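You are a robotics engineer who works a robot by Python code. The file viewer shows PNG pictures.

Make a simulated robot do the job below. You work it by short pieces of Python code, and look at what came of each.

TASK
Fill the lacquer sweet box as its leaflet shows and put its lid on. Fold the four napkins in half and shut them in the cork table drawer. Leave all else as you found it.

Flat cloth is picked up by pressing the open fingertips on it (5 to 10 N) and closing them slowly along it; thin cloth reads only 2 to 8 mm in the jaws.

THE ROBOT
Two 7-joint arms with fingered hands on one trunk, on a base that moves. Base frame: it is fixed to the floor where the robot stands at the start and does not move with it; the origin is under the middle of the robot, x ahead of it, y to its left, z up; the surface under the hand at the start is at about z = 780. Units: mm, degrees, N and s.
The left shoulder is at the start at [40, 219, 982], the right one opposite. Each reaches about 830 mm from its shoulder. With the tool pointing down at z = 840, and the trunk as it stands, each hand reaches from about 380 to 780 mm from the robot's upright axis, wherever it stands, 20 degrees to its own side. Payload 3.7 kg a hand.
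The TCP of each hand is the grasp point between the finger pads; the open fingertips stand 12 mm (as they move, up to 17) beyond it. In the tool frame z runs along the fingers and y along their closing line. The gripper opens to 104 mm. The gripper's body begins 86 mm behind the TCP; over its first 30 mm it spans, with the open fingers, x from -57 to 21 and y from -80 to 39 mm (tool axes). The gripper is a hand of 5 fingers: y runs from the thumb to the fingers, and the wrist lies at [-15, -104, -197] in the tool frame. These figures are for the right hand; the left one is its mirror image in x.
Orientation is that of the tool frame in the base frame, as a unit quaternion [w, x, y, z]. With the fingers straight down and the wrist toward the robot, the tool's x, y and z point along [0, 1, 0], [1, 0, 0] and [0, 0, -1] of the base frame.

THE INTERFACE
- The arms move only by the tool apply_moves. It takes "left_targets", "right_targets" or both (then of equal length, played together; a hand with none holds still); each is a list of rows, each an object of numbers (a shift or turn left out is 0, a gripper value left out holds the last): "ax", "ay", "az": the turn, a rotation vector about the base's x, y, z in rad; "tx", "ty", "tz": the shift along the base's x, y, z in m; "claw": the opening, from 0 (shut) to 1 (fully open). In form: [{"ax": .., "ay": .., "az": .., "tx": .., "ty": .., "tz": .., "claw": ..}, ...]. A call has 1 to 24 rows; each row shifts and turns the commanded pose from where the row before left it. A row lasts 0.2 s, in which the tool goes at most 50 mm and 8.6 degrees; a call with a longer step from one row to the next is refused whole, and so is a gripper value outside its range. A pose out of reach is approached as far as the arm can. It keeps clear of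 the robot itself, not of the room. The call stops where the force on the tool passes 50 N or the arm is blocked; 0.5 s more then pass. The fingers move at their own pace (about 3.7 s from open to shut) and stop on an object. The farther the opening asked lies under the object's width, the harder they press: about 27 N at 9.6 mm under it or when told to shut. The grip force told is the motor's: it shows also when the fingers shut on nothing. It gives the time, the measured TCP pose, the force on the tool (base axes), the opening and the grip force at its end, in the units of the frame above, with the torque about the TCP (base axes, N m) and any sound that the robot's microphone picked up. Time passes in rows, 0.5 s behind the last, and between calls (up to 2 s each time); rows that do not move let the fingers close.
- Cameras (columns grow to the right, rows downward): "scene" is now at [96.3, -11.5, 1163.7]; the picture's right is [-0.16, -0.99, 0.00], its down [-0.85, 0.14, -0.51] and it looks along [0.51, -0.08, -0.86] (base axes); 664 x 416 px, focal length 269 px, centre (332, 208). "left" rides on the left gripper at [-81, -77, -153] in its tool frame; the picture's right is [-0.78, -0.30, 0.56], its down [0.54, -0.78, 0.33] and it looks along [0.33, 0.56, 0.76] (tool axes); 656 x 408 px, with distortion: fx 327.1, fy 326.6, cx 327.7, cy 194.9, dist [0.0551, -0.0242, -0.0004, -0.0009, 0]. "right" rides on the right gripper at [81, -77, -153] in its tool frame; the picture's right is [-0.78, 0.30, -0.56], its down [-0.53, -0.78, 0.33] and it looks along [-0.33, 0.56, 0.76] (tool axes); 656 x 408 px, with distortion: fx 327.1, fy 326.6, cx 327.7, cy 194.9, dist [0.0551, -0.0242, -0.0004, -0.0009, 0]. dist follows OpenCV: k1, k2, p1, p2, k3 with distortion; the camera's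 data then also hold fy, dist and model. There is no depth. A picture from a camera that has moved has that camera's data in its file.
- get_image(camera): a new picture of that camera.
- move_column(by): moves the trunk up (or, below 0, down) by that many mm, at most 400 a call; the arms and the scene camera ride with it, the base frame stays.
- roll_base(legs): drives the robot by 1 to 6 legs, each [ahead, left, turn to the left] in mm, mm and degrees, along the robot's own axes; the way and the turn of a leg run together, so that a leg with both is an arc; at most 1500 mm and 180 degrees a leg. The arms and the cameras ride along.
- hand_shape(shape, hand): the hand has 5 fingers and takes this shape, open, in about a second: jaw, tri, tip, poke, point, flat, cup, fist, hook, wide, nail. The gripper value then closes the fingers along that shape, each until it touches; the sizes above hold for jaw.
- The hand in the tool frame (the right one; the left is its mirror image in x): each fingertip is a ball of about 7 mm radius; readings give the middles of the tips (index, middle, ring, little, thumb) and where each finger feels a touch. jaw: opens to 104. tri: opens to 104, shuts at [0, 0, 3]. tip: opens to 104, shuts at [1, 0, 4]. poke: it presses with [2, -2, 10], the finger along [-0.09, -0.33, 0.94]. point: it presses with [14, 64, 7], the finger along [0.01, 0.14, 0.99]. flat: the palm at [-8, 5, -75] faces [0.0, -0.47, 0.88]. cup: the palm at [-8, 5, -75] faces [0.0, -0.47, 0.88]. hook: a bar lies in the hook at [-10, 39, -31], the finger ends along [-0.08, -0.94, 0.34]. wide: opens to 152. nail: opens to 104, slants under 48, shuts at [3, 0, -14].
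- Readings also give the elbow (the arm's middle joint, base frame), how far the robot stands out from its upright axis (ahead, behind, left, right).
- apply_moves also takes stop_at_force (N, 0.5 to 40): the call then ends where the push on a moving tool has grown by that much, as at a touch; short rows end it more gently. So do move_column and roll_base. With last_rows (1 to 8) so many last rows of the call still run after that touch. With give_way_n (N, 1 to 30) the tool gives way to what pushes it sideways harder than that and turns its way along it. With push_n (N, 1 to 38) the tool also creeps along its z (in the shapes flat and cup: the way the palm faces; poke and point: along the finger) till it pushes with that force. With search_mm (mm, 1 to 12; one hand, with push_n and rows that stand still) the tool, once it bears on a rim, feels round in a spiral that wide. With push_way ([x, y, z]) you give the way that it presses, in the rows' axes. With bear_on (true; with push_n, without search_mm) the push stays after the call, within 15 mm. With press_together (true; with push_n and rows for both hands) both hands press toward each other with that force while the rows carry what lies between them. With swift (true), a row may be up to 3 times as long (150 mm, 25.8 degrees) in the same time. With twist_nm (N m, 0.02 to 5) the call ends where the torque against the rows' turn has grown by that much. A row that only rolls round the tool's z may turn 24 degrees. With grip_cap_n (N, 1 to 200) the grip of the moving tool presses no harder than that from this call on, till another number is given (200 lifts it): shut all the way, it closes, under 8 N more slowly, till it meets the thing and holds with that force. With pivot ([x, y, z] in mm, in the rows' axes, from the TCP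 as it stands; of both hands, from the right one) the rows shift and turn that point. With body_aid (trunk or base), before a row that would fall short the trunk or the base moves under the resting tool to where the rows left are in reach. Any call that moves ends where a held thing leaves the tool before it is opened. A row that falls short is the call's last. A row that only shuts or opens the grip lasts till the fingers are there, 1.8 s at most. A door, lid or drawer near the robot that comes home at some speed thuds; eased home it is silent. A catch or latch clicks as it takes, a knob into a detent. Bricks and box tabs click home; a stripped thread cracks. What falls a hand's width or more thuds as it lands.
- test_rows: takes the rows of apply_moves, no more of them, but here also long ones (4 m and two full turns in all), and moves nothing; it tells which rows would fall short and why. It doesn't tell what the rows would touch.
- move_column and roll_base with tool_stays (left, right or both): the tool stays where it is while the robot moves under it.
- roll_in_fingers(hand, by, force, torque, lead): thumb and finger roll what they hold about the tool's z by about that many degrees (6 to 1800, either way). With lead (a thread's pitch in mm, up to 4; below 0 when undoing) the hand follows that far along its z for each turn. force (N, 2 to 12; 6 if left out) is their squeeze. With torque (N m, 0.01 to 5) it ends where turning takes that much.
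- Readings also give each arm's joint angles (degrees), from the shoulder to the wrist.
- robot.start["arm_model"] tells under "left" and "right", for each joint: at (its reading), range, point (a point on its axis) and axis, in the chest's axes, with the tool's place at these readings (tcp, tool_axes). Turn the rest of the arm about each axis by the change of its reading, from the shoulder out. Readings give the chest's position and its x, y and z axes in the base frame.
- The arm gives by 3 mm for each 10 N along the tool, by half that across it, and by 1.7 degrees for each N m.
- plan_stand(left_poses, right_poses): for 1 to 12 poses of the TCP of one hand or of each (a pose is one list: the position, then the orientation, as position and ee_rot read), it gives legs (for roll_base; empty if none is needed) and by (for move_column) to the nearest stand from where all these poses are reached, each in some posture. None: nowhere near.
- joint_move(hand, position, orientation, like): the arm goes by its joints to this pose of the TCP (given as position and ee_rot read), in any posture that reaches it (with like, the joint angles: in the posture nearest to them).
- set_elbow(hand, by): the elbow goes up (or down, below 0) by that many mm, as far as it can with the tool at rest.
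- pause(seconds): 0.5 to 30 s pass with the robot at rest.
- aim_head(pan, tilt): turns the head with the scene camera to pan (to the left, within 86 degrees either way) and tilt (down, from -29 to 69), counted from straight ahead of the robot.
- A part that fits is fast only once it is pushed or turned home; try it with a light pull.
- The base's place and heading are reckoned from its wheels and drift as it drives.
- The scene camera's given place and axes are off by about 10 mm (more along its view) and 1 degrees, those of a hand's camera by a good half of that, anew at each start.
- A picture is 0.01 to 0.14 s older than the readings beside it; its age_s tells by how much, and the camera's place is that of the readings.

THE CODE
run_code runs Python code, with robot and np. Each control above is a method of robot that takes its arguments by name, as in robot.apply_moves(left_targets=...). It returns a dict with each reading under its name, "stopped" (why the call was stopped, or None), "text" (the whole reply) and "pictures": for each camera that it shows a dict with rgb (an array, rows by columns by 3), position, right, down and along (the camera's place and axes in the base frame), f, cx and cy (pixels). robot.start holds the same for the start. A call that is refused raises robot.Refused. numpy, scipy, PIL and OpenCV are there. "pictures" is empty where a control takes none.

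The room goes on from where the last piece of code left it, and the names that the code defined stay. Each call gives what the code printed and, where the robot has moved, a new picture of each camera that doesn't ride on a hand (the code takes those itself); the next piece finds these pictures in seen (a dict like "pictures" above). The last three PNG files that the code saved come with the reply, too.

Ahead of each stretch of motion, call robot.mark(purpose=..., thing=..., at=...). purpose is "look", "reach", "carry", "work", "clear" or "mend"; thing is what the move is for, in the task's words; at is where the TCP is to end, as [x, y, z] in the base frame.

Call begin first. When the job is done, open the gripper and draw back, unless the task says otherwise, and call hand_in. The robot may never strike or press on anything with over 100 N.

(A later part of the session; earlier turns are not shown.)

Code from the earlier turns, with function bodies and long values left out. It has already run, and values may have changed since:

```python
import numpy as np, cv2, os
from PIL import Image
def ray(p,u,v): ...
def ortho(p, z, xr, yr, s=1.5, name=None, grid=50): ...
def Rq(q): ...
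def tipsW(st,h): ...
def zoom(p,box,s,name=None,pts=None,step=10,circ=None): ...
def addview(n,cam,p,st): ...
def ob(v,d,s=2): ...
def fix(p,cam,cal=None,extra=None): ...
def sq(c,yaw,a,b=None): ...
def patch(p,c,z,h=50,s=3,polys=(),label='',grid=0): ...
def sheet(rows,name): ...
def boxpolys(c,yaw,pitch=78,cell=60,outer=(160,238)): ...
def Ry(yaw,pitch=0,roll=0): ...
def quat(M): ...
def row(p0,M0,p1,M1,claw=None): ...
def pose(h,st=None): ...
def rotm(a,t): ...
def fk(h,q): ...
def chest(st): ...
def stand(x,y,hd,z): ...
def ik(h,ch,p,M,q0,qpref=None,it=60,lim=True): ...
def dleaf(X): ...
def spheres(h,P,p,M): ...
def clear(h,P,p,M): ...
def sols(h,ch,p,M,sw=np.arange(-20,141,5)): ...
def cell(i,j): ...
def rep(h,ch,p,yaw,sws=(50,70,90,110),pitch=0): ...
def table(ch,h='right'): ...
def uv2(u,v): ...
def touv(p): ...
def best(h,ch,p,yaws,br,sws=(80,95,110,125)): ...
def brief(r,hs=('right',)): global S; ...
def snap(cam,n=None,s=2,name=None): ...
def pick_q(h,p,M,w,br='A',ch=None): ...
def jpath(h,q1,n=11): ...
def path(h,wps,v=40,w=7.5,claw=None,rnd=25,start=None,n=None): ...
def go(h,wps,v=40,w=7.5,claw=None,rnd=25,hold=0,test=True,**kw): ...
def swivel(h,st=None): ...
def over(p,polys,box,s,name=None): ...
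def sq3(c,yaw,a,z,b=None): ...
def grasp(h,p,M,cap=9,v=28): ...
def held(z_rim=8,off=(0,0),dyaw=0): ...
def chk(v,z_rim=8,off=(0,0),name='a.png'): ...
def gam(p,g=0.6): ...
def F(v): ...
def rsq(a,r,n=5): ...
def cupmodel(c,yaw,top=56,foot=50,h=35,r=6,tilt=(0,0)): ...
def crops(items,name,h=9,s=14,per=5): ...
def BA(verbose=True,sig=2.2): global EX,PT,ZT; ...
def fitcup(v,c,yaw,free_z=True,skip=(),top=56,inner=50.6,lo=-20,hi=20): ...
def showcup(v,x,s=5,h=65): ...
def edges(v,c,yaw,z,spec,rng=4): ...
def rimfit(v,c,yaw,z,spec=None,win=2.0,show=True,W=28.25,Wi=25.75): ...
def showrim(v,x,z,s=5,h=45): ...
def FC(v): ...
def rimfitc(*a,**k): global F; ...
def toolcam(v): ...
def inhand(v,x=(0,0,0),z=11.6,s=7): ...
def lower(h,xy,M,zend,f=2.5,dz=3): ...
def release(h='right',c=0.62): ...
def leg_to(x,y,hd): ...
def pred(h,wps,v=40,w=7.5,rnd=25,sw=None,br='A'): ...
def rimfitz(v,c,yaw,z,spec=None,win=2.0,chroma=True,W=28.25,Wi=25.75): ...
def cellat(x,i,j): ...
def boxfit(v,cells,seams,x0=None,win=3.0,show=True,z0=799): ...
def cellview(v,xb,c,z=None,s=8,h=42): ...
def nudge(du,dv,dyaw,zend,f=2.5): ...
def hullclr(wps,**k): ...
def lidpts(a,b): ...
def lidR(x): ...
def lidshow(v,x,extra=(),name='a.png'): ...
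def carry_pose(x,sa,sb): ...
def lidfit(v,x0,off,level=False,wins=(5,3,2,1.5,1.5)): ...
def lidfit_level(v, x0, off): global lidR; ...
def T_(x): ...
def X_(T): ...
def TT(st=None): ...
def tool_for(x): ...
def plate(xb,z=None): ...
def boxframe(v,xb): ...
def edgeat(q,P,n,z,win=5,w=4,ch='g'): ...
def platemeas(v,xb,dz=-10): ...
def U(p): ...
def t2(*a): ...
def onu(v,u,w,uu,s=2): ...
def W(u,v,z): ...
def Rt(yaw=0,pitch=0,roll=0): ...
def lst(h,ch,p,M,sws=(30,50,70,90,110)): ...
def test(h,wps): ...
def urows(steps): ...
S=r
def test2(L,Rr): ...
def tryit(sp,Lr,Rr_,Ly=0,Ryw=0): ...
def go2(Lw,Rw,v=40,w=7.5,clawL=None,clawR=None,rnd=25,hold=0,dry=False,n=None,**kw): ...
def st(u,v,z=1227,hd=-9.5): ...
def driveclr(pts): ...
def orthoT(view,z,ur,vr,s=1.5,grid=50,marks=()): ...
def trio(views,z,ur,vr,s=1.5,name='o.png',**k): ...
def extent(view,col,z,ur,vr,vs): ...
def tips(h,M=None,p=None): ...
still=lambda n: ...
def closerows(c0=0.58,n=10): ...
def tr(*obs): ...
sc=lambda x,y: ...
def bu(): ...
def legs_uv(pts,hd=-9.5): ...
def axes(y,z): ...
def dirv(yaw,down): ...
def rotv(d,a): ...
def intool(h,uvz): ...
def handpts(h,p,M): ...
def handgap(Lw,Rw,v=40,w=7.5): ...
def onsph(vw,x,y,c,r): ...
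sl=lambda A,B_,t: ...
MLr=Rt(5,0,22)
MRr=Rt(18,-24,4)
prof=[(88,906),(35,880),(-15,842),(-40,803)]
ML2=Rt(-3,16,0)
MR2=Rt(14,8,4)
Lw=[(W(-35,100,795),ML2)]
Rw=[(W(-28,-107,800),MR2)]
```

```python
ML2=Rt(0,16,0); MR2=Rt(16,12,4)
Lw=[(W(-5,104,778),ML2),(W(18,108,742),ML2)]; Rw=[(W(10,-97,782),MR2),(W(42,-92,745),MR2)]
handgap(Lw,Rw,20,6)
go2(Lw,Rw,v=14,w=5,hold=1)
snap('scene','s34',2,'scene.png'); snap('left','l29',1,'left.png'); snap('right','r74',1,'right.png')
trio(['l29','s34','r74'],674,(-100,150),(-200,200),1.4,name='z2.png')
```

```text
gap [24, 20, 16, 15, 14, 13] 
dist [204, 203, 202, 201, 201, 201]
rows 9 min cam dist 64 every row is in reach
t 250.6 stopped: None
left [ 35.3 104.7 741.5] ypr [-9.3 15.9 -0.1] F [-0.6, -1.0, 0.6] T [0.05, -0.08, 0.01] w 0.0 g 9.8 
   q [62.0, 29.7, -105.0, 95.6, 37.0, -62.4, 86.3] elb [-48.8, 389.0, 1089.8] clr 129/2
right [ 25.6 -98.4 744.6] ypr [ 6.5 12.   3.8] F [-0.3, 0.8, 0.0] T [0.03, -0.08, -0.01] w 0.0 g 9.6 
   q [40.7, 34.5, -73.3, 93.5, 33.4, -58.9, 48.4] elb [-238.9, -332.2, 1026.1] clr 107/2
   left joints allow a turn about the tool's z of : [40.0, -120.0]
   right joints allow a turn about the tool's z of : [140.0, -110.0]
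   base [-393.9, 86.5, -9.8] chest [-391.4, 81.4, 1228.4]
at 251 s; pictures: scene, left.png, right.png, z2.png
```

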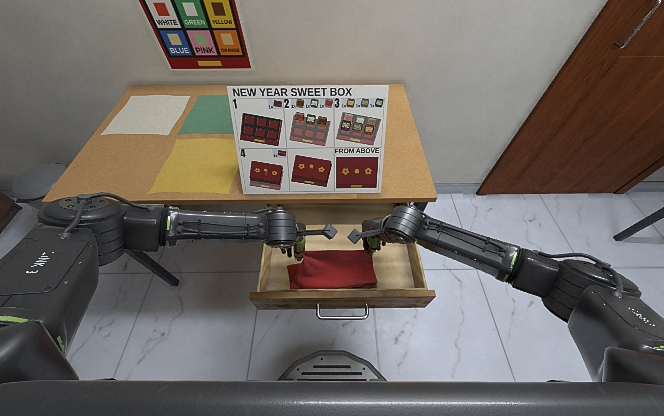

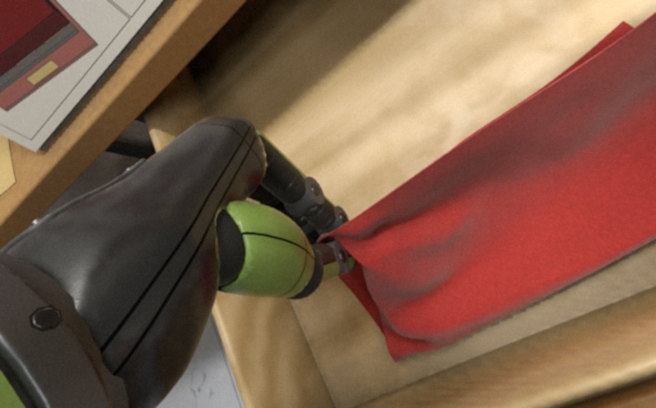

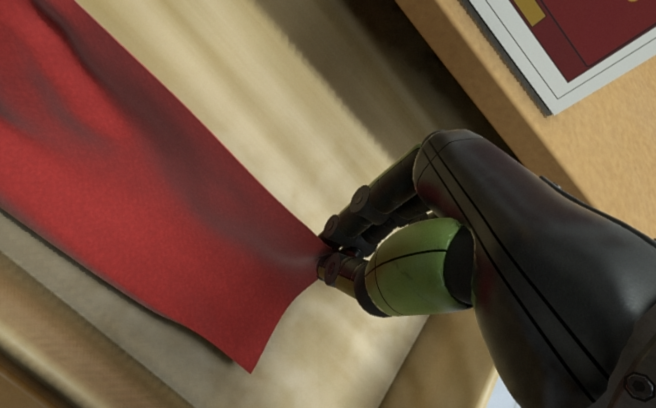

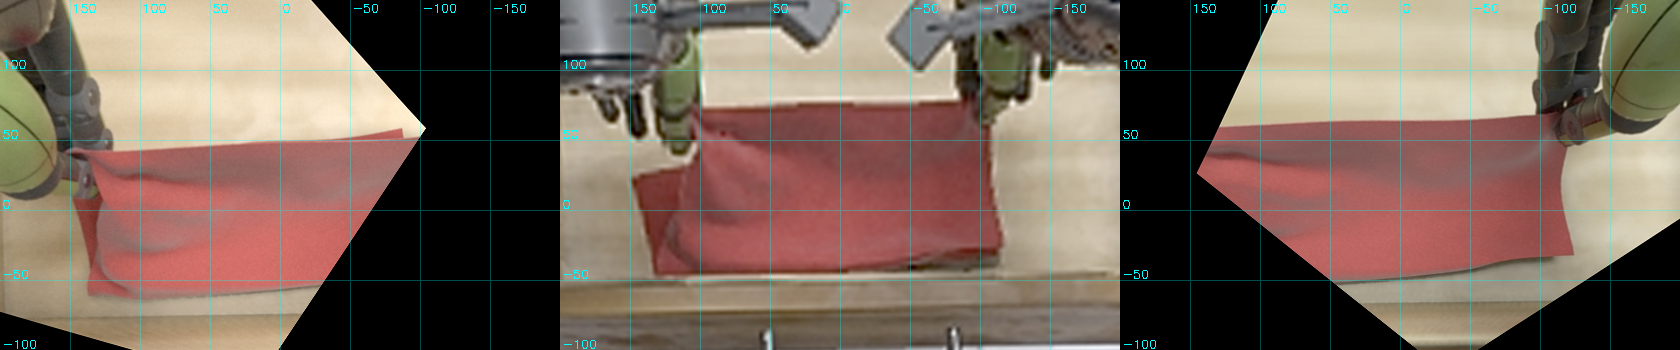

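```python
robot.mark(purpose='mend',thing='red napkin (lay it further in)',at=W(20,-111,802).tolist())
MLr=Rt(5,0,20); MRr=Rt(18,-22,4)
Lw=[(W(45,102,830),Rt(0,8,0)),(W(120,94,905),MLr)]; Rw=[(W(55,-100,845),Rt(18,-12,4)),(W(120,-108,928),MRr)]
handgap(Lw,Rw,18,5.5)
r=go2(Lw,Rw,v=18,w=5.5,hold=2)
snap('scene','s35',2,'scene.png'); snap('right','r75',1,'right.png')
```

```text
gap [17, 23, 30, 37, 45, 53, 52, 48, 44, 42, 42, 42, 40] 
dist [203, 202, 202, 202, 202, 202, 202, 202, 202, 202, 202, 203, 203]
rows 15 min cam dist 68 every row is in reach
t 253.7 stopped: None
left [133.4  71.8 905. ] ypr [-4.4  0.2 20.5] F [-0.4, 0.7, 0.5] T [-0.11, -0.03, -0.07] w 0.0 g 9.7 
   q [81.5, 15.9, -103.5, 92.4, 41.9, -90.4, 82.4] elb [-4.9, 308.0, 1176.9] clr 131/2
right [ 101.2 -127.9  927.7] ypr [  8.5 -22.2   4. ] F [-0.5, -0.1, -0.3] T [0.02, -0.09, 0.0] w 0.0 g 10.0 
   q [43.1, 48.4, -63.4, 114.8, 14.8, -48.1, 57.9] elb [-271.2, -389.1, 1071.0] clr 154/2
   left_mean force : [-0.42, 0.52, 0.35]
   right_mean force : [-0.48, 0.03, -0.2]
   left joints allow a turn about the tool's z of : [140.0, -90.0]
   right joints allow a turn about the tool's z of : [90.0, -40.0]
   base [-393.9, 86.5, -9.8] chest [-391.1, 80.5, 1227.4]
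at 255 s; pictures: scene, scene.png, right.png
```

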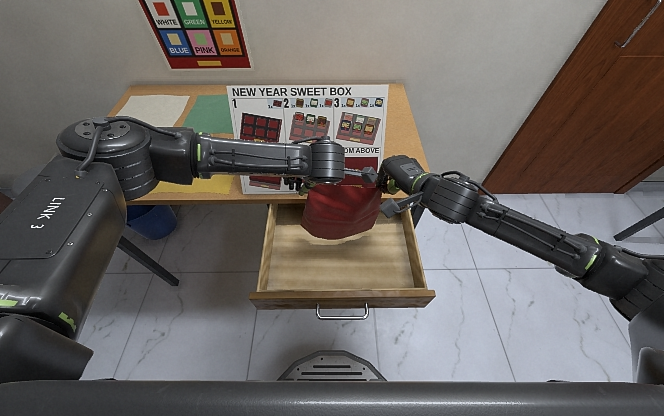

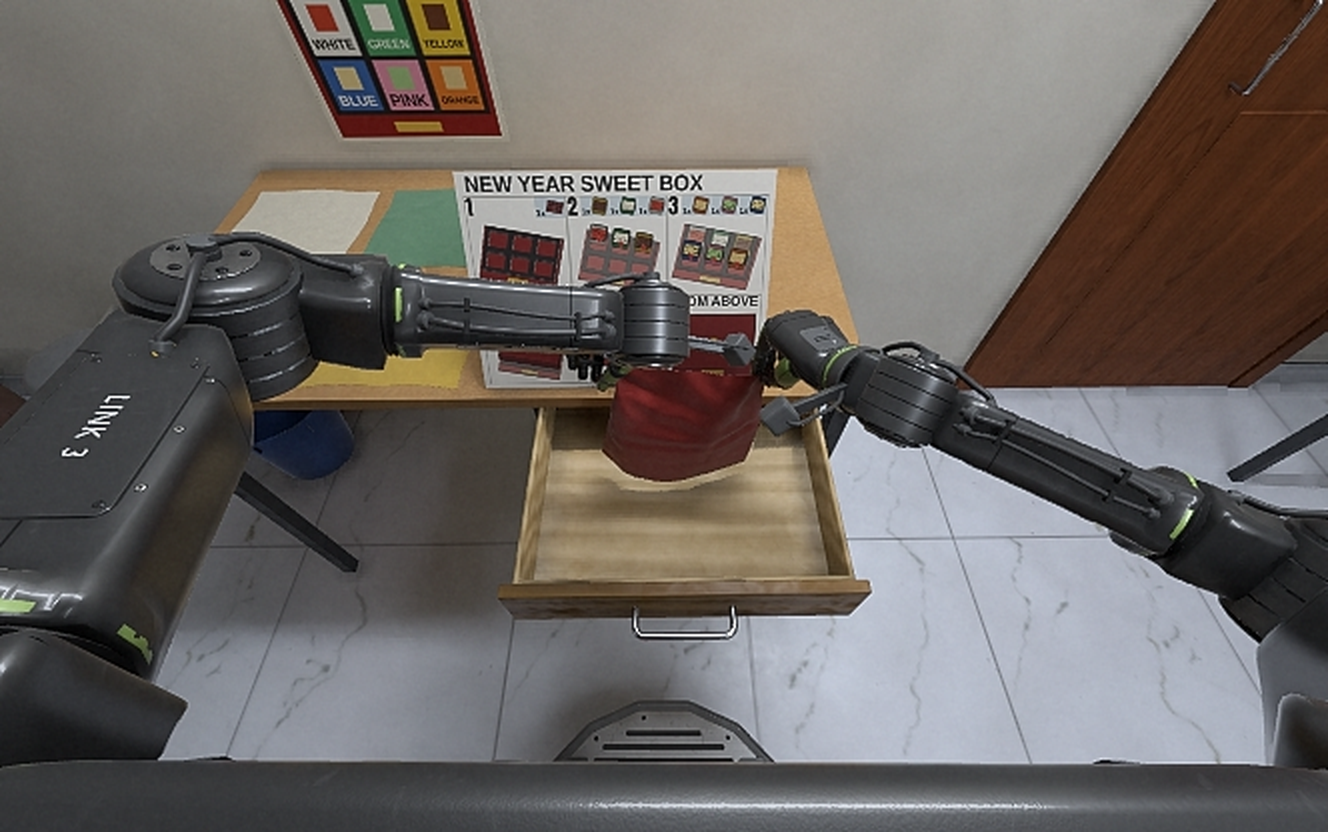

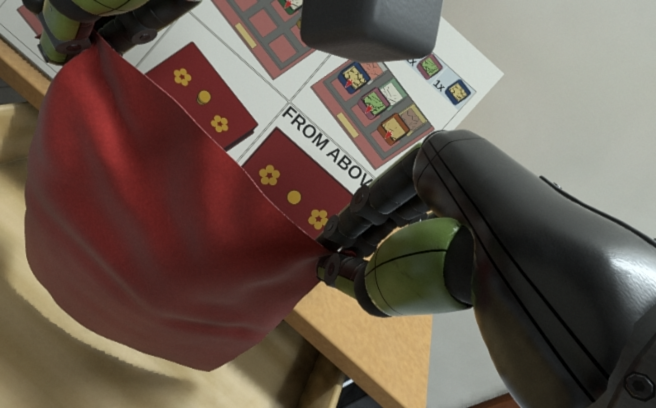

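```python
ML2=Rt(-3,12,0); MR2=Rt(16,8,4)
Lw=[(W(104,96,878),MLr),(W(66,96,832),Rt(3,3,14)),(W(36,96,775),ML2)]; Rw=[(W(102,-109,902),MRr),(W(58,-109,857),Rt(18,-16,4)),(W(22,-106,800),MR2)]
handgap(Lw,Rw,16,5)
r=go2(Lw,Rw,v=16,w=5,rnd=15,hold=1)
snap('scene','s36',2,'scene.png'); snap('left','l30',1,'left.png'); snap('right','r76',1,'right.png')
trio(['l30','s36','r76'],674,(-60,200),(-200,200),1.4,name='z2.png')
```

```text
gap [40, 41, 43, 46, 48, 48, 45, 42, 38, 36, 35, 34] 
dist [204, 205, 205, 206, 206, 206, 205, 205, 205, 204, 204, 204]
rows 13 min cam dist 85 every row is in reach
t 258.9 stopped: None
left [ 51.4  89.4 774.7] ypr [-12.4  11.5  -0.3] F [-0.9, -1.3, 0.5] T [0.05, -0.08, 0.02] w 0.0 g 10.1 
   q [66.3, 29.5, -105.6, 99.0, 35.6, -63.4, 86.8] elb [-39.9, 386.1, 1109.2] clr 126/2
right [   3.9 -106.8  799.9] ypr [6.3 8.2 3.9] F [0.0, 1.3, -0.2] T [0.02, -0.07, -0.01] w 0.0 g 10.1 
   q [41.1, 42.2, -71.7, 108.7, 31.3, -63.8, 53.5] elb [-259.0, -364.0, 1046.1] clr 150/2
   left joints allow a turn about the tool's z of : [40.0, -130.0]
   right joints allow a turn about the tool's z of : [130.0, -200.0]
   base [-393.9, 86.5, -9.8] chest [-391.5, 81.1, 1228.1]
at 259 s; pictures: scene, left.png, right.png, z2.png
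```

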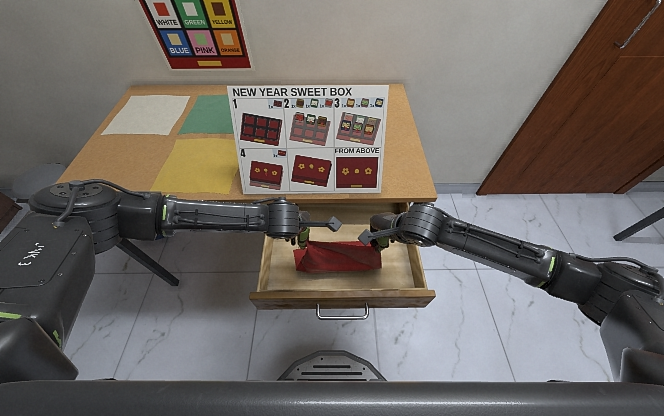

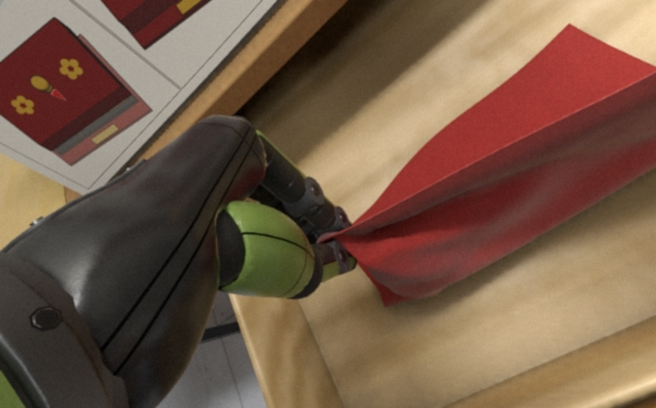

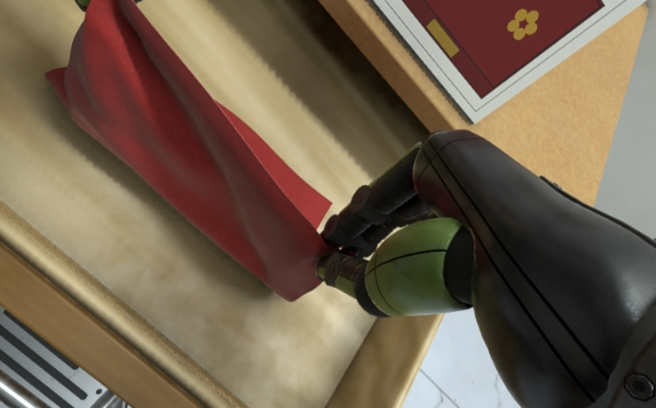

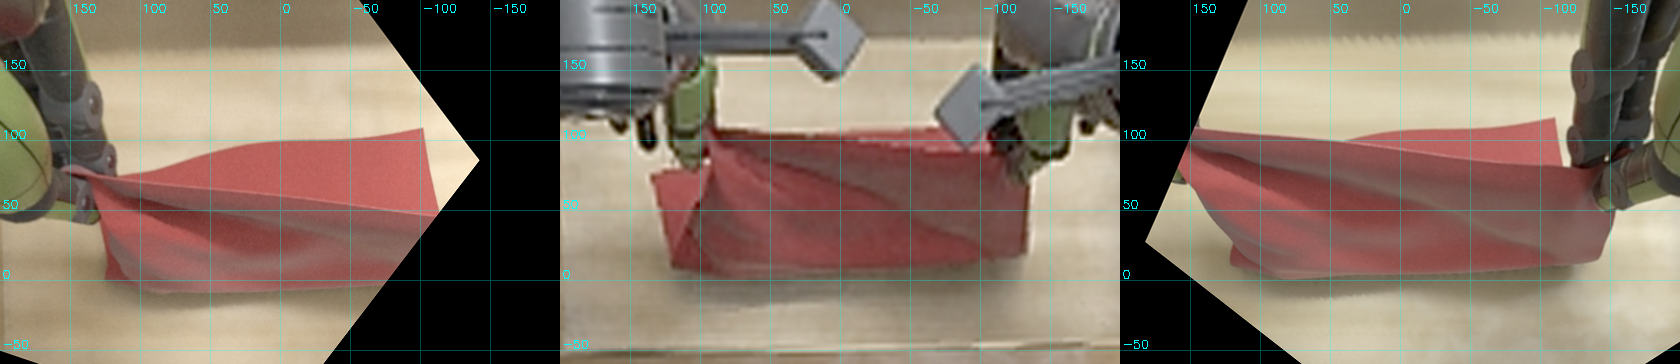

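```python
def ontool(h,vw,x,y,yy=0):
    p,M=pose(h); o,d=ray(F(vw),x,y); n=M[:,1]; t=(yy-(o-p)@n)/(d@n); return (M.T@(o+t*d-p)).round(1)
print('L D-edge',[ontool('left','l30',*a) for a in ((318,241),(330,233),(350,227),(380,215))])
print('L B-edge',[ontool('left','l30',*a) for a in ((357,262),(366,278))])
print('R top edge',[ontool('right','r76',*a) for a in ((318,232),(300,212))],'side',[ontool('right','r76',*a) for a in ((322,282),(305,295))])
Image.fromarray(np.hstack([zoom(F('l30'),(290,190,420,320),6),zoom(F('r76'),(260,190,390,320),6)])).save('z1.png')
Image.fromarray(np.hstack([zoom(F('s36'),(275,220,335,280),13),zoom(F('r76'),(30,0,160,130),6)])).save('z2.png')
```

```text
L D-edge [array([  2.7,   0. , -14.7]), array([ -6. ,  -0. , -15.3]), array([-15.6,   0. ,  -9.5]), array([-31.9,  -0. ,  -3.7])]
L B-edge [array([ 7.4,  0. , 36.9]), array([20.1, -0. , 72.4])]
R top edge [array([ 20.3,  -0. , -13.6]), array([ 36.2,  -0. , -20.5])] side [array([-21.4,  -0. ,  42.1]), array([-33. ,  -0. ,  83.1])]
at 259 s; pictures: z1.png, z2.png
```

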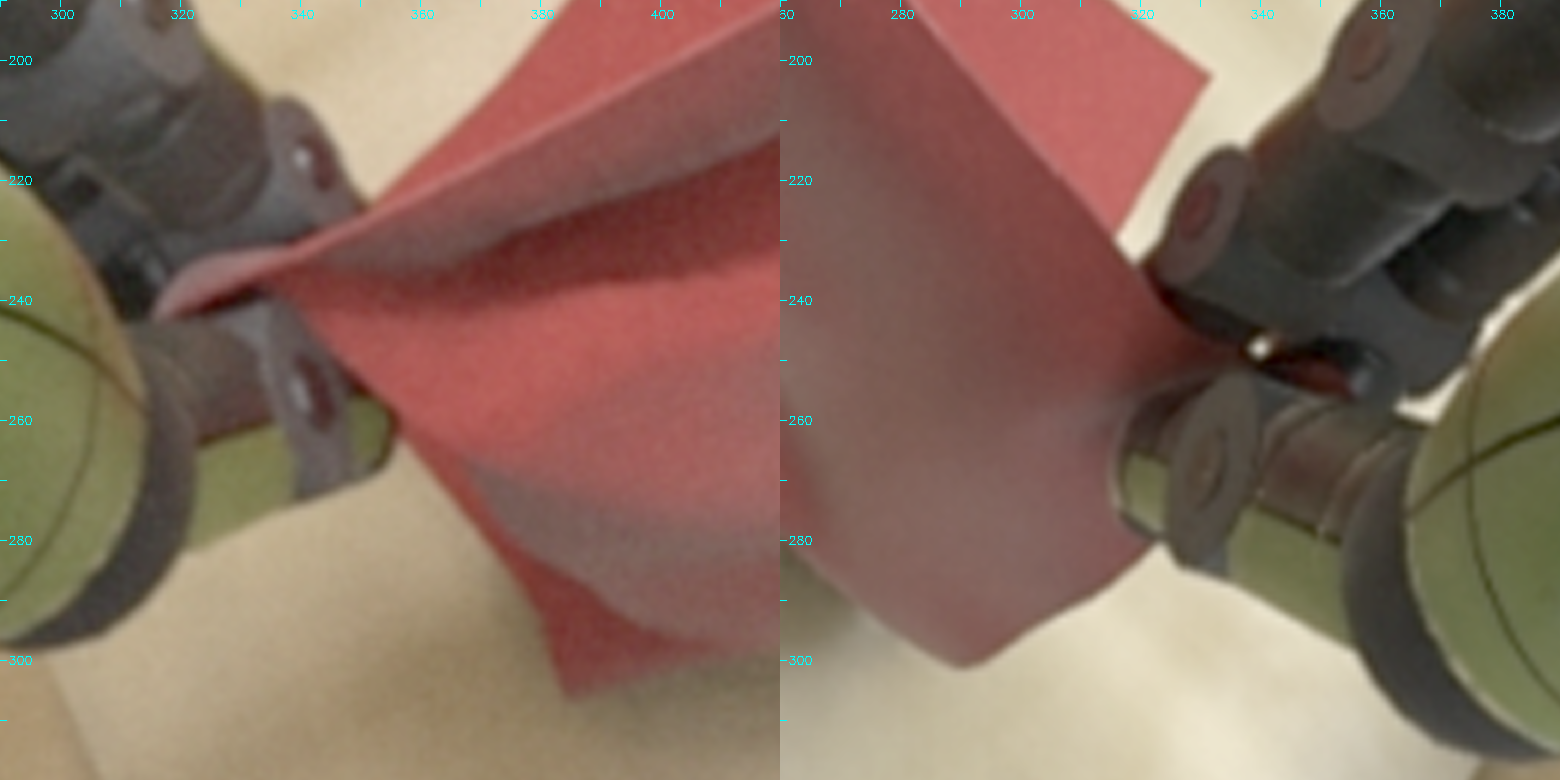

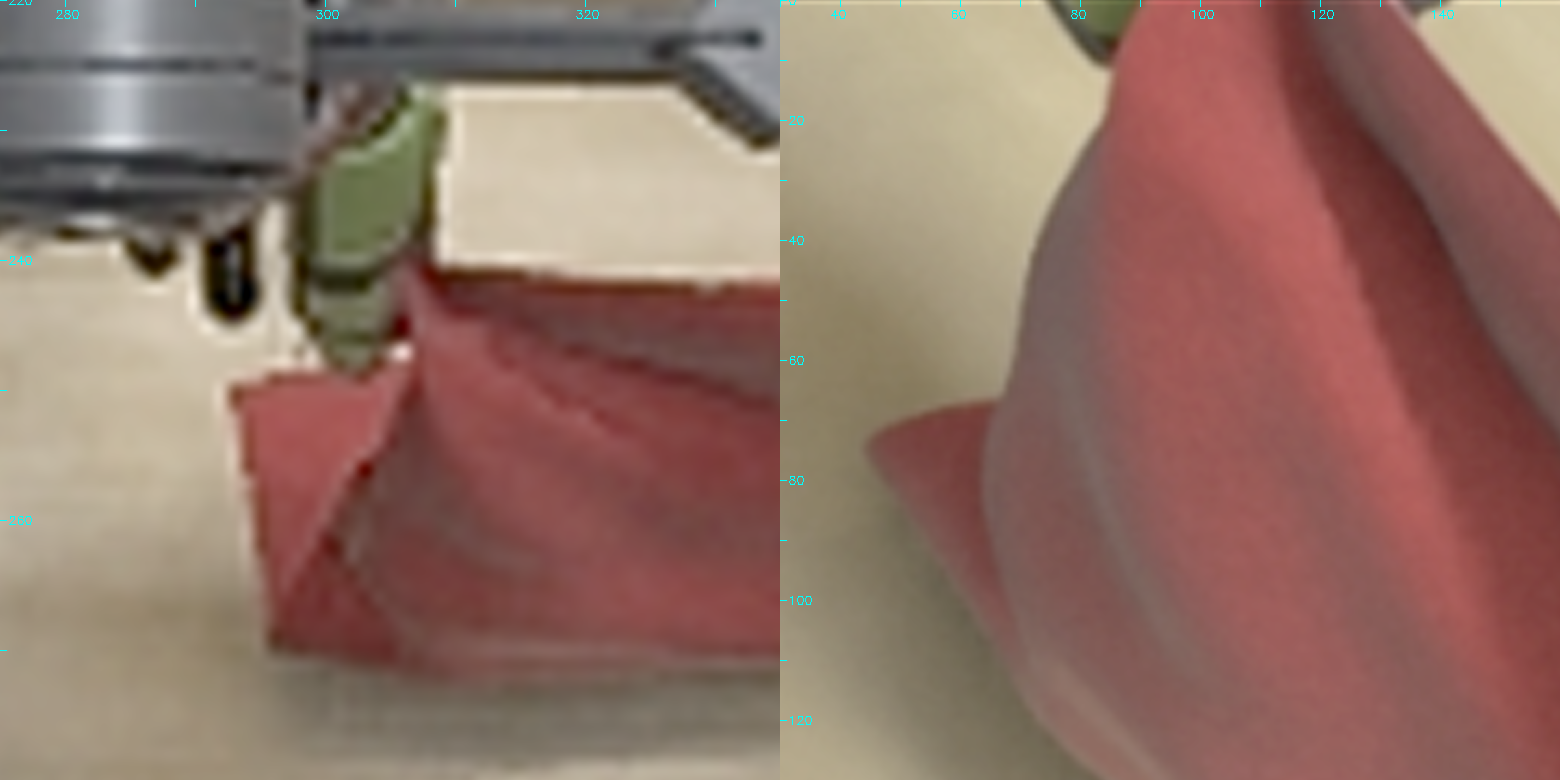

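```python
robot.mark(purpose='work',thing='red napkin (fold in half)',at=W(95,-96,693).tolist())
ML3=Rt(-32,12,0); MR3=Rt(14,8,2)
Lw=[(W(62,99,748),Rt(-18,12,0)),(W(66,103,718),Rt(-28,12,0)),(W(58,105,695),ML3)]; Rw=[(W(70,-101,770),MR2),(W(98,-96,726),MR3),(W(96,-94,695),MR3)]
handgap(Lw,Rw,14,5)
r=go2(Lw,Rw,v=14,w=5,rnd=12,hold=1)
snap('scene','s37',0); snap('left','l31',1,'left.png'); snap('right','r77',1,'right.png')
trio(['l31','s37','r77'],678,(-80,180),(-200,200),1.4,name='z2.png')
```

```text
gap [32, 31, 31, 33, 35, 37, 39, 42, 46, 49, 52, 54] 
dist [203, 202, 201, 201, 201, 201, 201, 201, 201, 202, 202, 202]
rows 13 min cam dist 81 every row is in reach
t 262.7 stopped: None
left [ 74.2  93.7 695.9] ypr [-41.8  12.2  -0.2] F [-0.5, 0.0, 0.5] T [0.02, -0.08, 0.03] w 0.0 g 10.3 
   q [64.5, 25.0, -114.0, 78.7, 45.3, -34.3, 51.4] elb [-40.2, 363.9, 1092.9] clr 84/2
right [  78.7 -109.2  694.7] ypr [4.5 8.  1.9] F [-0.5, 0.1, -0.1] T [0.02, -0.09, 0.01] w 0.0 g 10.0 
   q [40.9, 26.8, -74.0, 75.0, 29.5, -47.8, 45.9] elb [-219.9, -297.0, 1011.1] clr 56/2
   left joints allow a turn about the tool's z of : [10.0, -110.0]
   right joints allow a turn about the tool's z of : [100.0, -30.0]
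   base [-393.9, 86.5, -9.8] chest [-391.0, 81.3, 1227.4]
at 263 s; pictures: scene, left.png, right.png, z2.png
```

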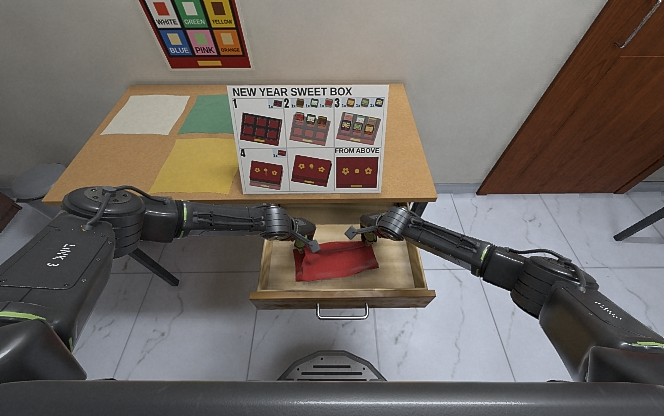

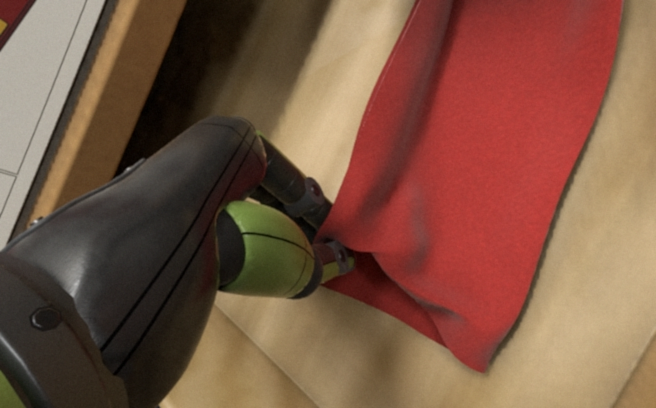

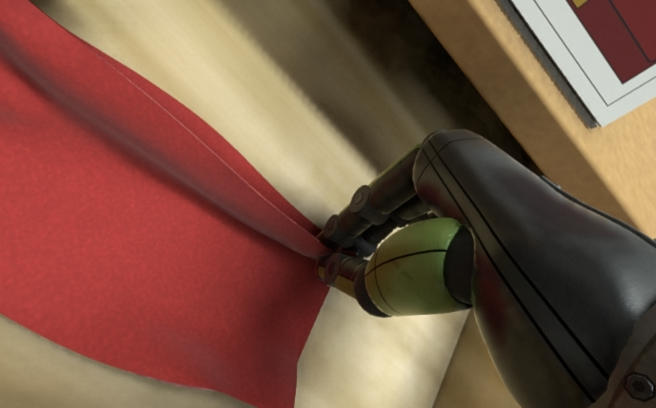

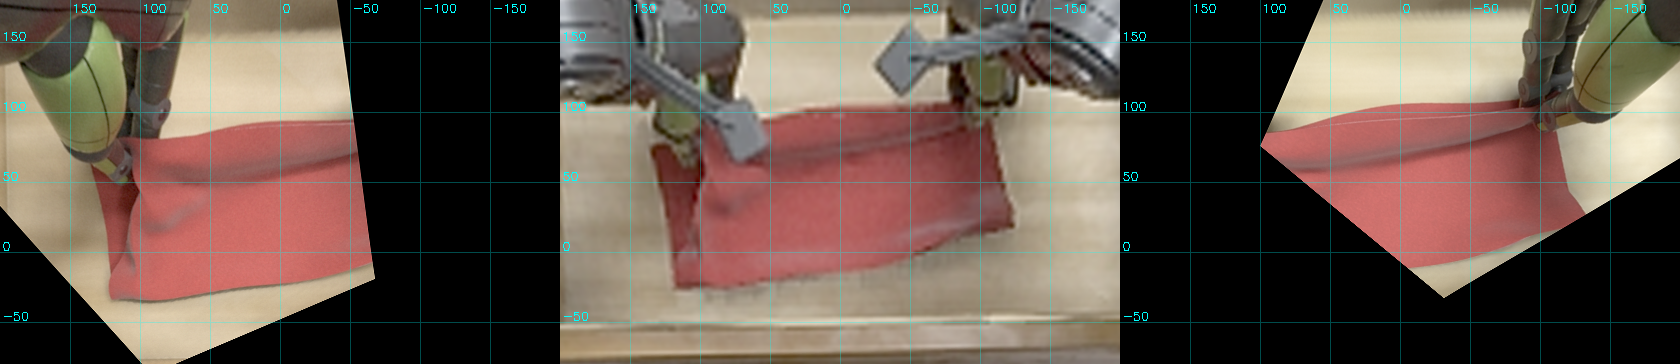

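```python
robot.mark(purpose='clear',thing='red napkin',at=W(90,-100,860).tolist())
r=brief(robot.apply_moves(left_targets=[dict(claw=0.2)],right_targets=[dict(claw=0.2)]),('left','right'))
snap('left','l32',0); snap('right','r78',0)
MLp=Rt(-15,-0.6,0); MRp=Rt(15,-0.6,0)
Lw=[(W(80,120,697),ML3),(W(78,122,760),Rt(-25,6,0)),(W(50,105,880),MLp)]; Rw=[(W(116,-98,697),MR3),(W(108,-100,760),Rt(14,3,1)),(W(50,-95,880),MRp)]
handgap(Lw,Rw,22,6)
r=go2(Lw,Rw,v=22,w=6,rnd=8)
snap('scene','s38',2,'scene.png'); snap('left','l33',0); snap('right','r79',0)
trio(['l33','s38','r79'],678,(-80,180),(-200,200),1.4,name='z2.png')
Image.fromarray(np.hstack([F('l32')['rgb'],F('r78')['rgb']]).astype(np.uint8)).save('z1.png')
```

```text
t 263.9 stopped: None
left [ 74.3  93.7 696. ] ypr [-41.8  12.2  -0.2] F [-0.6, 0.0, 0.6] T [0.04, -0.08, 0.02] w 21.2 g 0.1 
   q [64.5, 25.0, -114.0, 78.7, 45.3, -34.3, 51.4] elb [-39.9, 363.9, 1094.2] clr 84/2
right [  78.7 -109.3  694.7] ypr [4.5 8.  1.9] F [-0.6, -0.1, -0.1] T [0.03, -0.1, 0.0] w 21.2 g 0.1 
   q [40.9, 26.8, -74.0, 75.0, 29.5, -47.7, 45.8] elb [-219.9, -297.0, 1011.1] clr 56/2
   left_mean force : [-0.45, -0.07, 0.59]
   right_mean force : [-0.44, -0.04, -0.14]
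   left joints allow a turn about the tool's z of : [10.0, -110.0]
   right joints allow a turn about the tool's z of : [100.0, -30.0]
   base [-393.9, 86.5, -9.8] chest [-391.0, 81.3, 1227.4]
gap [62, 67, 69, 68, 65, 60, 54, 48, 42, 36, 34] 
dist [210, 218, 222, 222, 221, 217, 213, 209, 205, 201, 200]
rows 11 min cam dist 84 every row is in reach
t 266.7 stopped: None
left [ 66.9  95.8 879.9] ypr [-24.1  -0.4   0.3] F [-0.2, 0.2, 0.5] T [0.0, 0.01, -0.01] w 21.2 g 0.0 
   q [74.3, 39.6, -102.1, 116.3, 30.5, -64.8, 79.3] elb [-45.0, 435.1, 1155.0] clr 176/2
right [  33.5 -101.5  879.7] ypr [ 5.5 -0.5  0.1] F [-0.4, -0.1, -0.6] T [0.04, -0.11, 0.01] w 21.4 g 0.2 
   q [45.9, 41.8, -68.1, 117.2, 27.1, -72.7, 55.9] elb [-243.0, -366.0, 1061.0] clr 177/2
   left joints allow a turn about the tool's z of : [40.0, -110.0]
   right joints allow a turn about the tool's z of : [110.0, -220.0]
   base [-393.9, 86.5, -9.8] chest [-391.5, 81.4, 1227.9]
at 267 s; pictures: scene, scene.png, z2.png, z1.png
```

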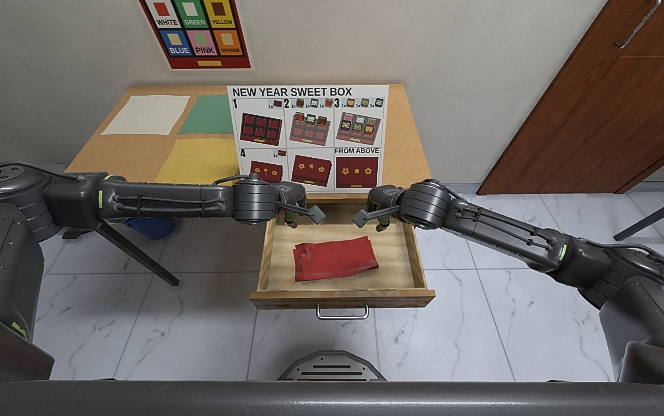

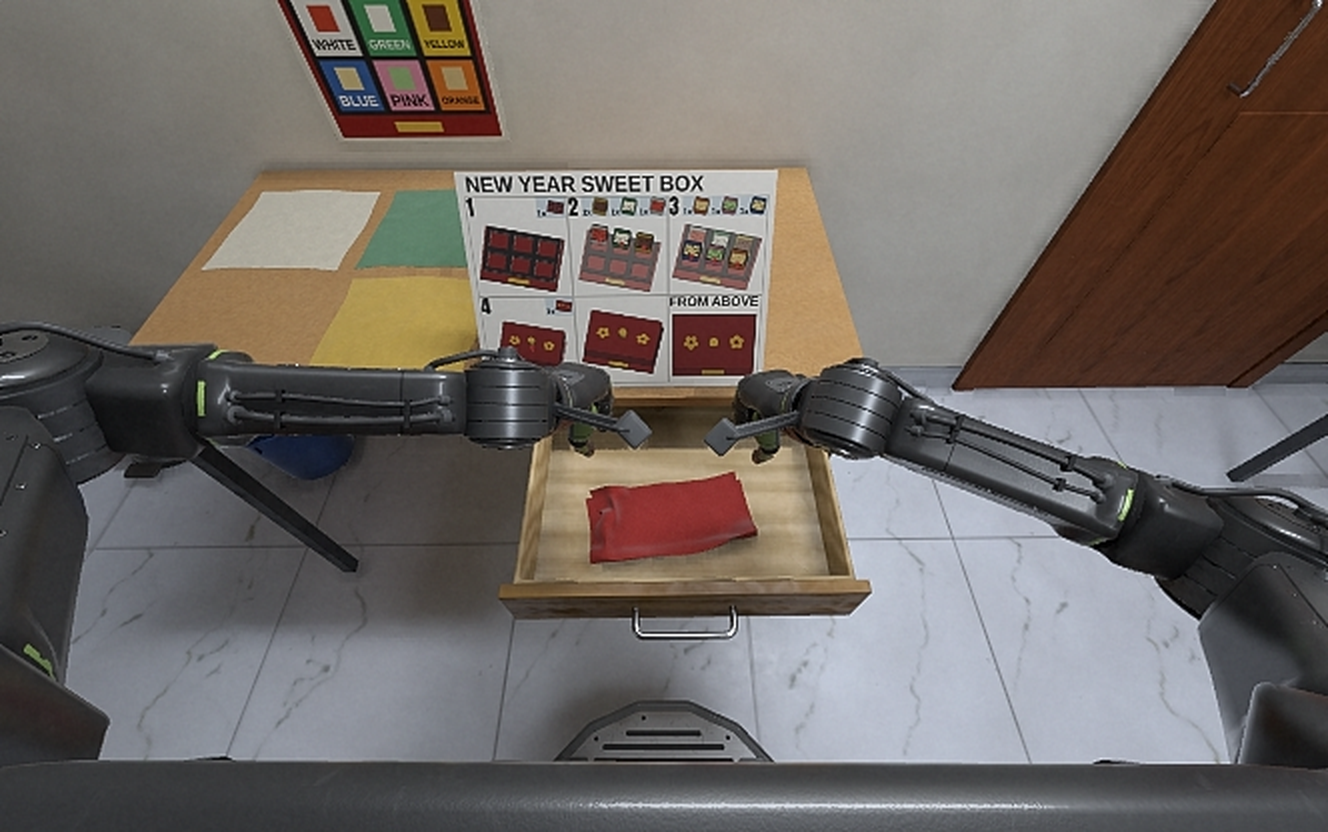

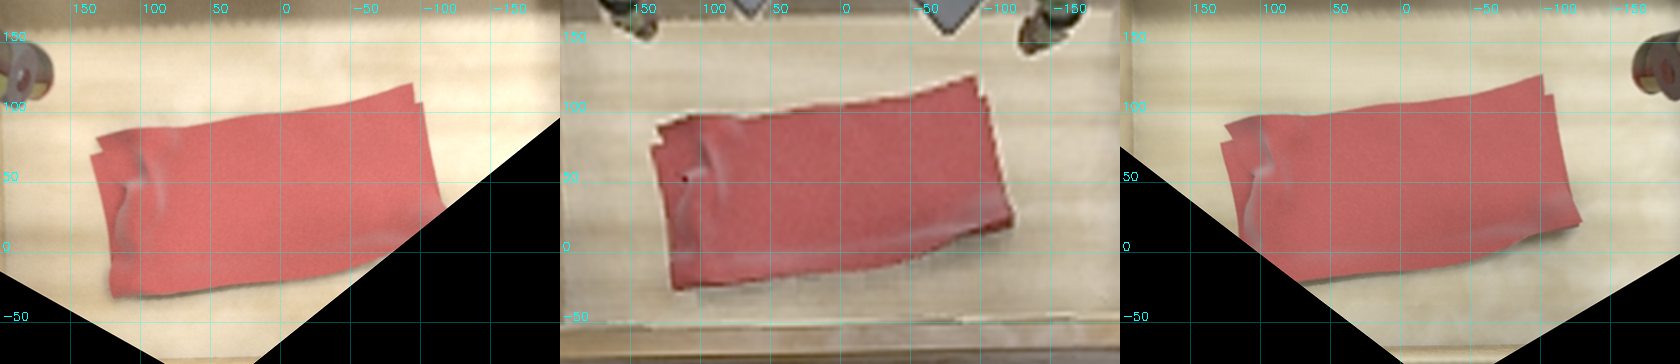

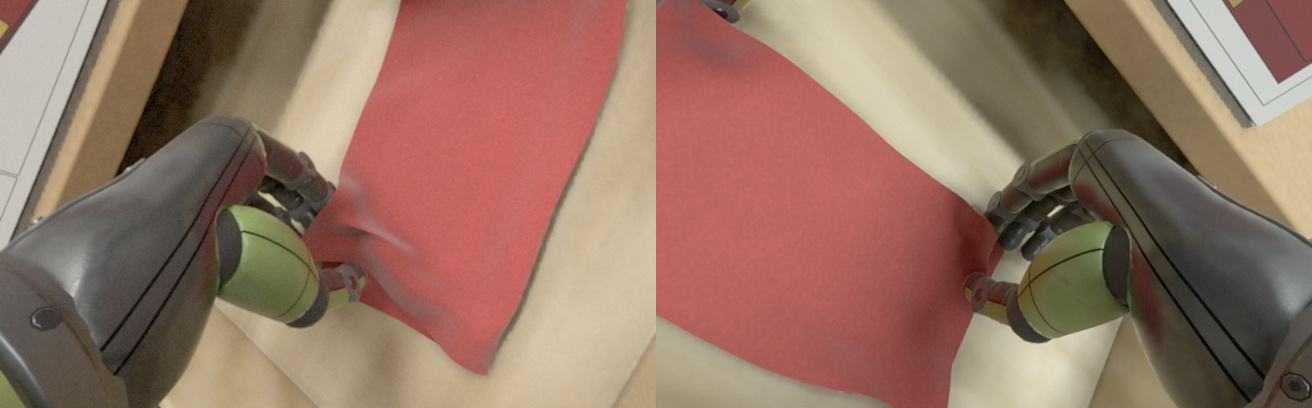

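```python
robot.mark(purpose='reach',thing='yellow napkin',at=W(238,357,795).tolist())
driveclr([(-312,480)])
r=brief(robot.roll_base(legs=legs_uv([(-312,480,-8.5)])),('left','right'))
snap('scene','s39',2,'scene.png'); snap('left','l34',0); snap('right','r80',0)
print(U(pose('left')[0]),U(pose('right')[0]),bu())
trio(['l34','s39','r80'],783,(150,500),(250,630),1.5,name='z2.png')
```

```text
[(176, 302), (168, 293), (160, 284), (152, 275), (145, 266), (137, 258), (129, 259), (121, 267), (113, 283), (106, 306), (111, 333)]
t 270.1 stopped: None
left [232.9 541.6 879.2] ypr [-23.1  -0.4   0.3] F [-0.4, 0.2, 0.4] T [0.0, -0.04, 0.01] w 21.2 g 0.1 
   q [74.2, 39.5, -102.1, 116.1, 30.5, -64.7, 79.2] elb [115.1, 879.1, 1154.9] clr 293/2
right [203.3 343.9 879.9] ypr [ 6.6 -0.4  0.2] F [-0.5, 0.1, -0.3] T [0.0, -0.12, -0.01] w 21.4 g 0.0 
   q [46.0, 41.7, -68.1, 117.2, 27.2, -72.7, 55.8] elb [-67.8, 74.1, 1061.0] clr 112/2
   base [-228.8, 519.2, -8.5] chest [-225.3, 519.4, 1227.9]
[140. 573. 879.] [144. 373. 880.] [-311.4  474.3]
at 270 s; pictures: scene, scene.png, z2.png
```

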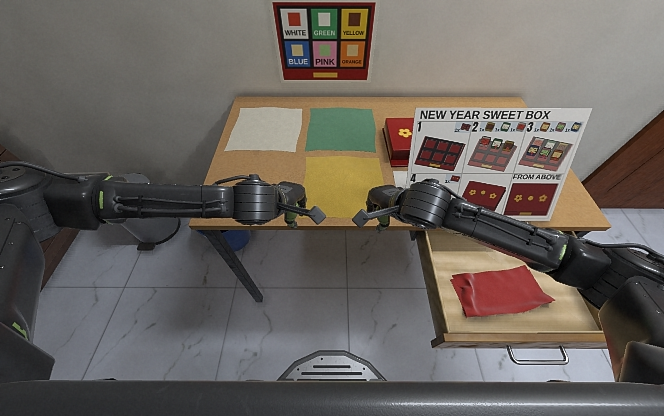

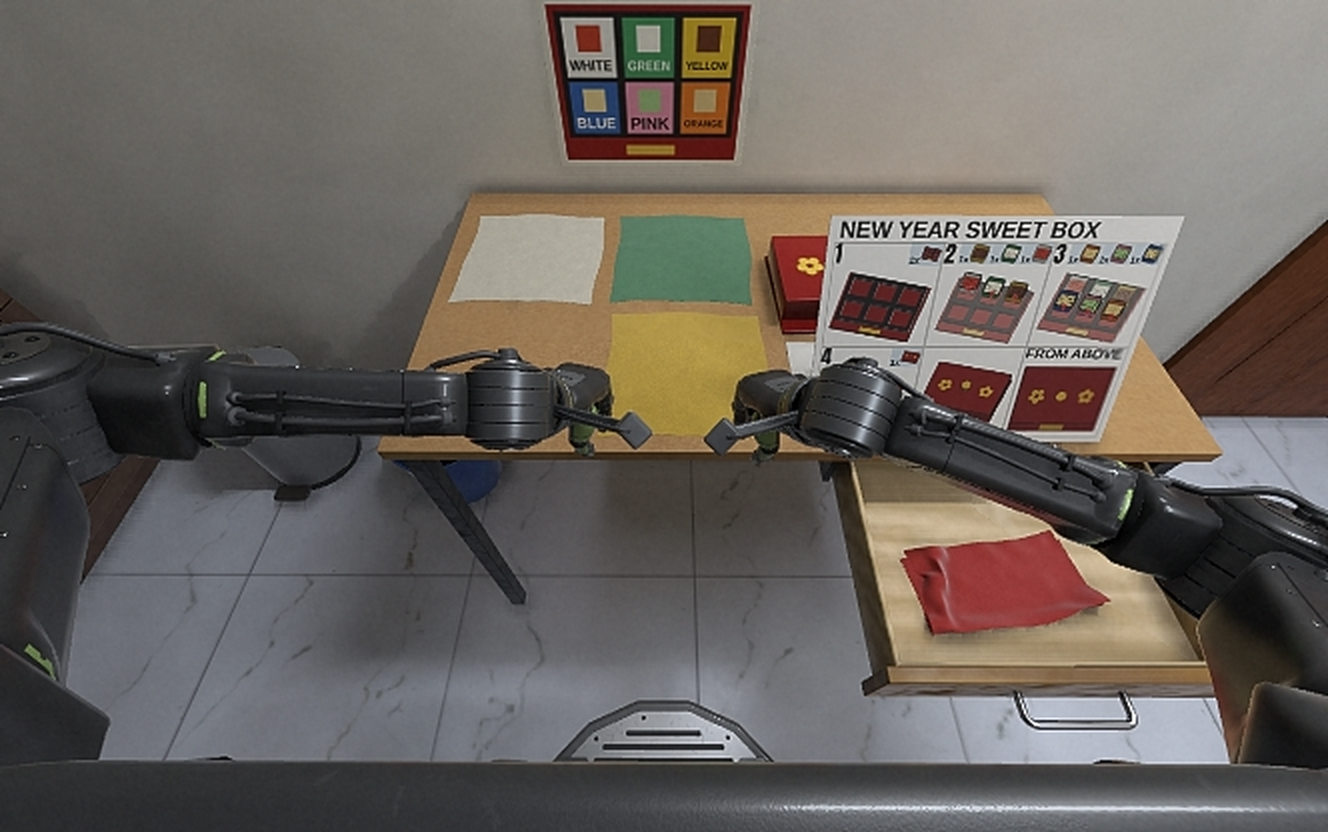

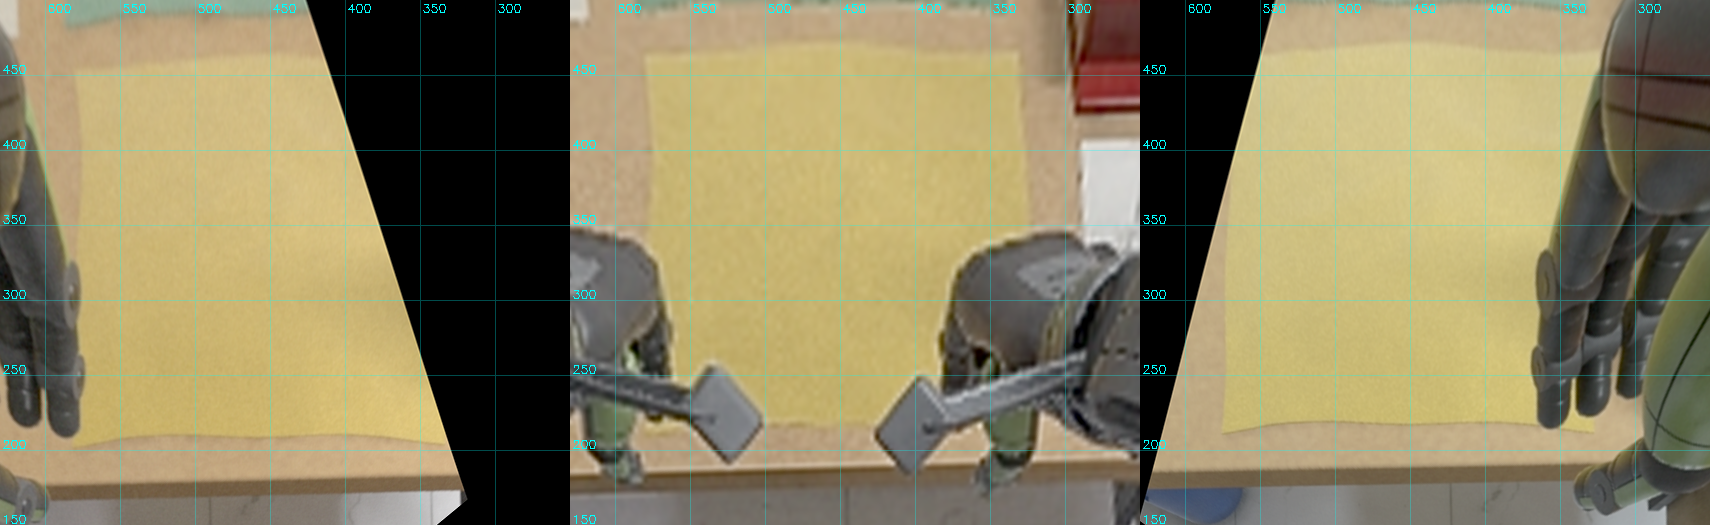

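```python
MLp=Rt(-11,-0.6,0); MRp=Rt(13,-0.6,0)
def pinch(L,Rr,zl=799,zr=802,via=None,tag='',thing='',push=6,cap=12,c=0.3):
    Lw=[(W(L[0]-8,L[1],850),MLp),(W(*L,zl),MLp)]; Rw=[(W(Rr[0]-8,Rr[1],850),MRp),(W(*Rr,zr),MRp)]
    if via: Lw=via[0]+Lw; Rw=via[1]+Rw
    pred('right',Rw)
    if go2(Lw,Rw,v=32,clawL=c,clawR=c,rnd=20) is None or S['stopped']: return
    snap('left','lp0'+tag,0); snap('right','rp0'+tag,0)
    robot.mark(purpose='work',thing=thing,at=W(*Rr,795).tolist())
    rows=still(6)+[dict(claw=0.0)]+still(2)
    brief(robot.apply_moves(left_targets=rows,right_targets=rows,push_n=push,grip_cap_n=cap),('left','right'))
    snap('left','lp1'+tag,0); snap('right','rp1'+tag,0); snap('scene','sp1'+tag,0)
    print(S['left_fingertips'],S['right_fingertips'])
    Image.fromarray(np.vstack([np.hstack([zoom(F('lp%d'%i+tag),(250,150,510,340),3),zoom(F('rp%d'%i+tag),(150,160,410,350),3)]) for i in (0,1)])).save('z1.png')
pinch((239,555),(248,355),tag='y',thing='yellow napkin')
```

```text
clearance [(94, 94), (61, 61), (31, 31), (14, 14), (11, 11)]
rows 6 min cam dist 74 every row is in reach
t 271.6 stopped: None
left [326.8 507.6 798.2] ypr [-20.5  -0.7   0.2] F [-0.2, 0.2, 1.0] T [0.02, 0.02, 0.0] w 30.9 g 0.2 
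   q [67.8, 25.7, -101.4, 83.7, 31.5, -49.6, 73.2] elb [128.9, 809.0, 1114.1] clr 216/3
right [302.4 309.5 801.7] ypr [ 3.6 -0.7  0.2] F [-0.4, -0.1, -0.2] T [0.01, -0.08, 0.01] w 30.7 g 0.0 
   q [46.3, 32.1, -67.6, 85.9, 28.2, -54.8, 45.9] elb [-40.0, 115.1, 1042.1] clr 11/2
   left joints allow a turn about the tool's z of : [30.0, -110.0]
   right joints allow a turn about the tool's z of : [120.0, -100.0]
   base [-228.8, 519.3, -8.5] chest [-224.6, 518.6, 1228.1]
t 275.5 stopped: None
left [326.9 507.2 789.1] ypr [-20.5  -0.8   0.1] F [-1.8, 0.4, 5.0] T [0.01, 0.03, 0.01] w 0.0 g 12.7 
   q [66.5, 25.0, -101.3, 81.8, 30.6, -48.4, 73.2] elb [126.8, 806.1, 1107.1] clr 214/3
right [302.7 310.  795.8] ypr [ 3.6 -0.9  0.2] F [-1.5, 1.0, 5.3] T [0.0, -0.02, -0.01] w 0.0 g 11.9 
   q [45.8, 31.6, -67.5, 84.6, 27.7, -53.7, 45.8] elb [-40.0, 117.9, 1039.1] clr 11/2
   left_mean force : [-1.19, 0.57, 4.25]
   right_mean force : [-1.87, 0.02, 4.92]
   left joints allow a turn about the tool's z of : [30.0, -100.0]
   right joints allow a turn about the tool's z of : [110.0, -90.0]
   base [-228.8, 519.3, -8.5] chest [-226.8, 519.1, 1227.9]
[[-5.3, -1.0, 3.2], [11.2, -1.7, 2.3], [27.0, -1.5, 0.2], [43.6, 2.6, -12.6], [0.7, -8.6, 0.6]] [[6.4, -0.3, 2.6], [-10.2, -0.9, 4.1], [-26.3, 0.4, 1.3], [-42.5, 0.7, -12.9], [-1.7, -6.2, 2.2]]
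at 276 s; pictures: scene, z1.png
```

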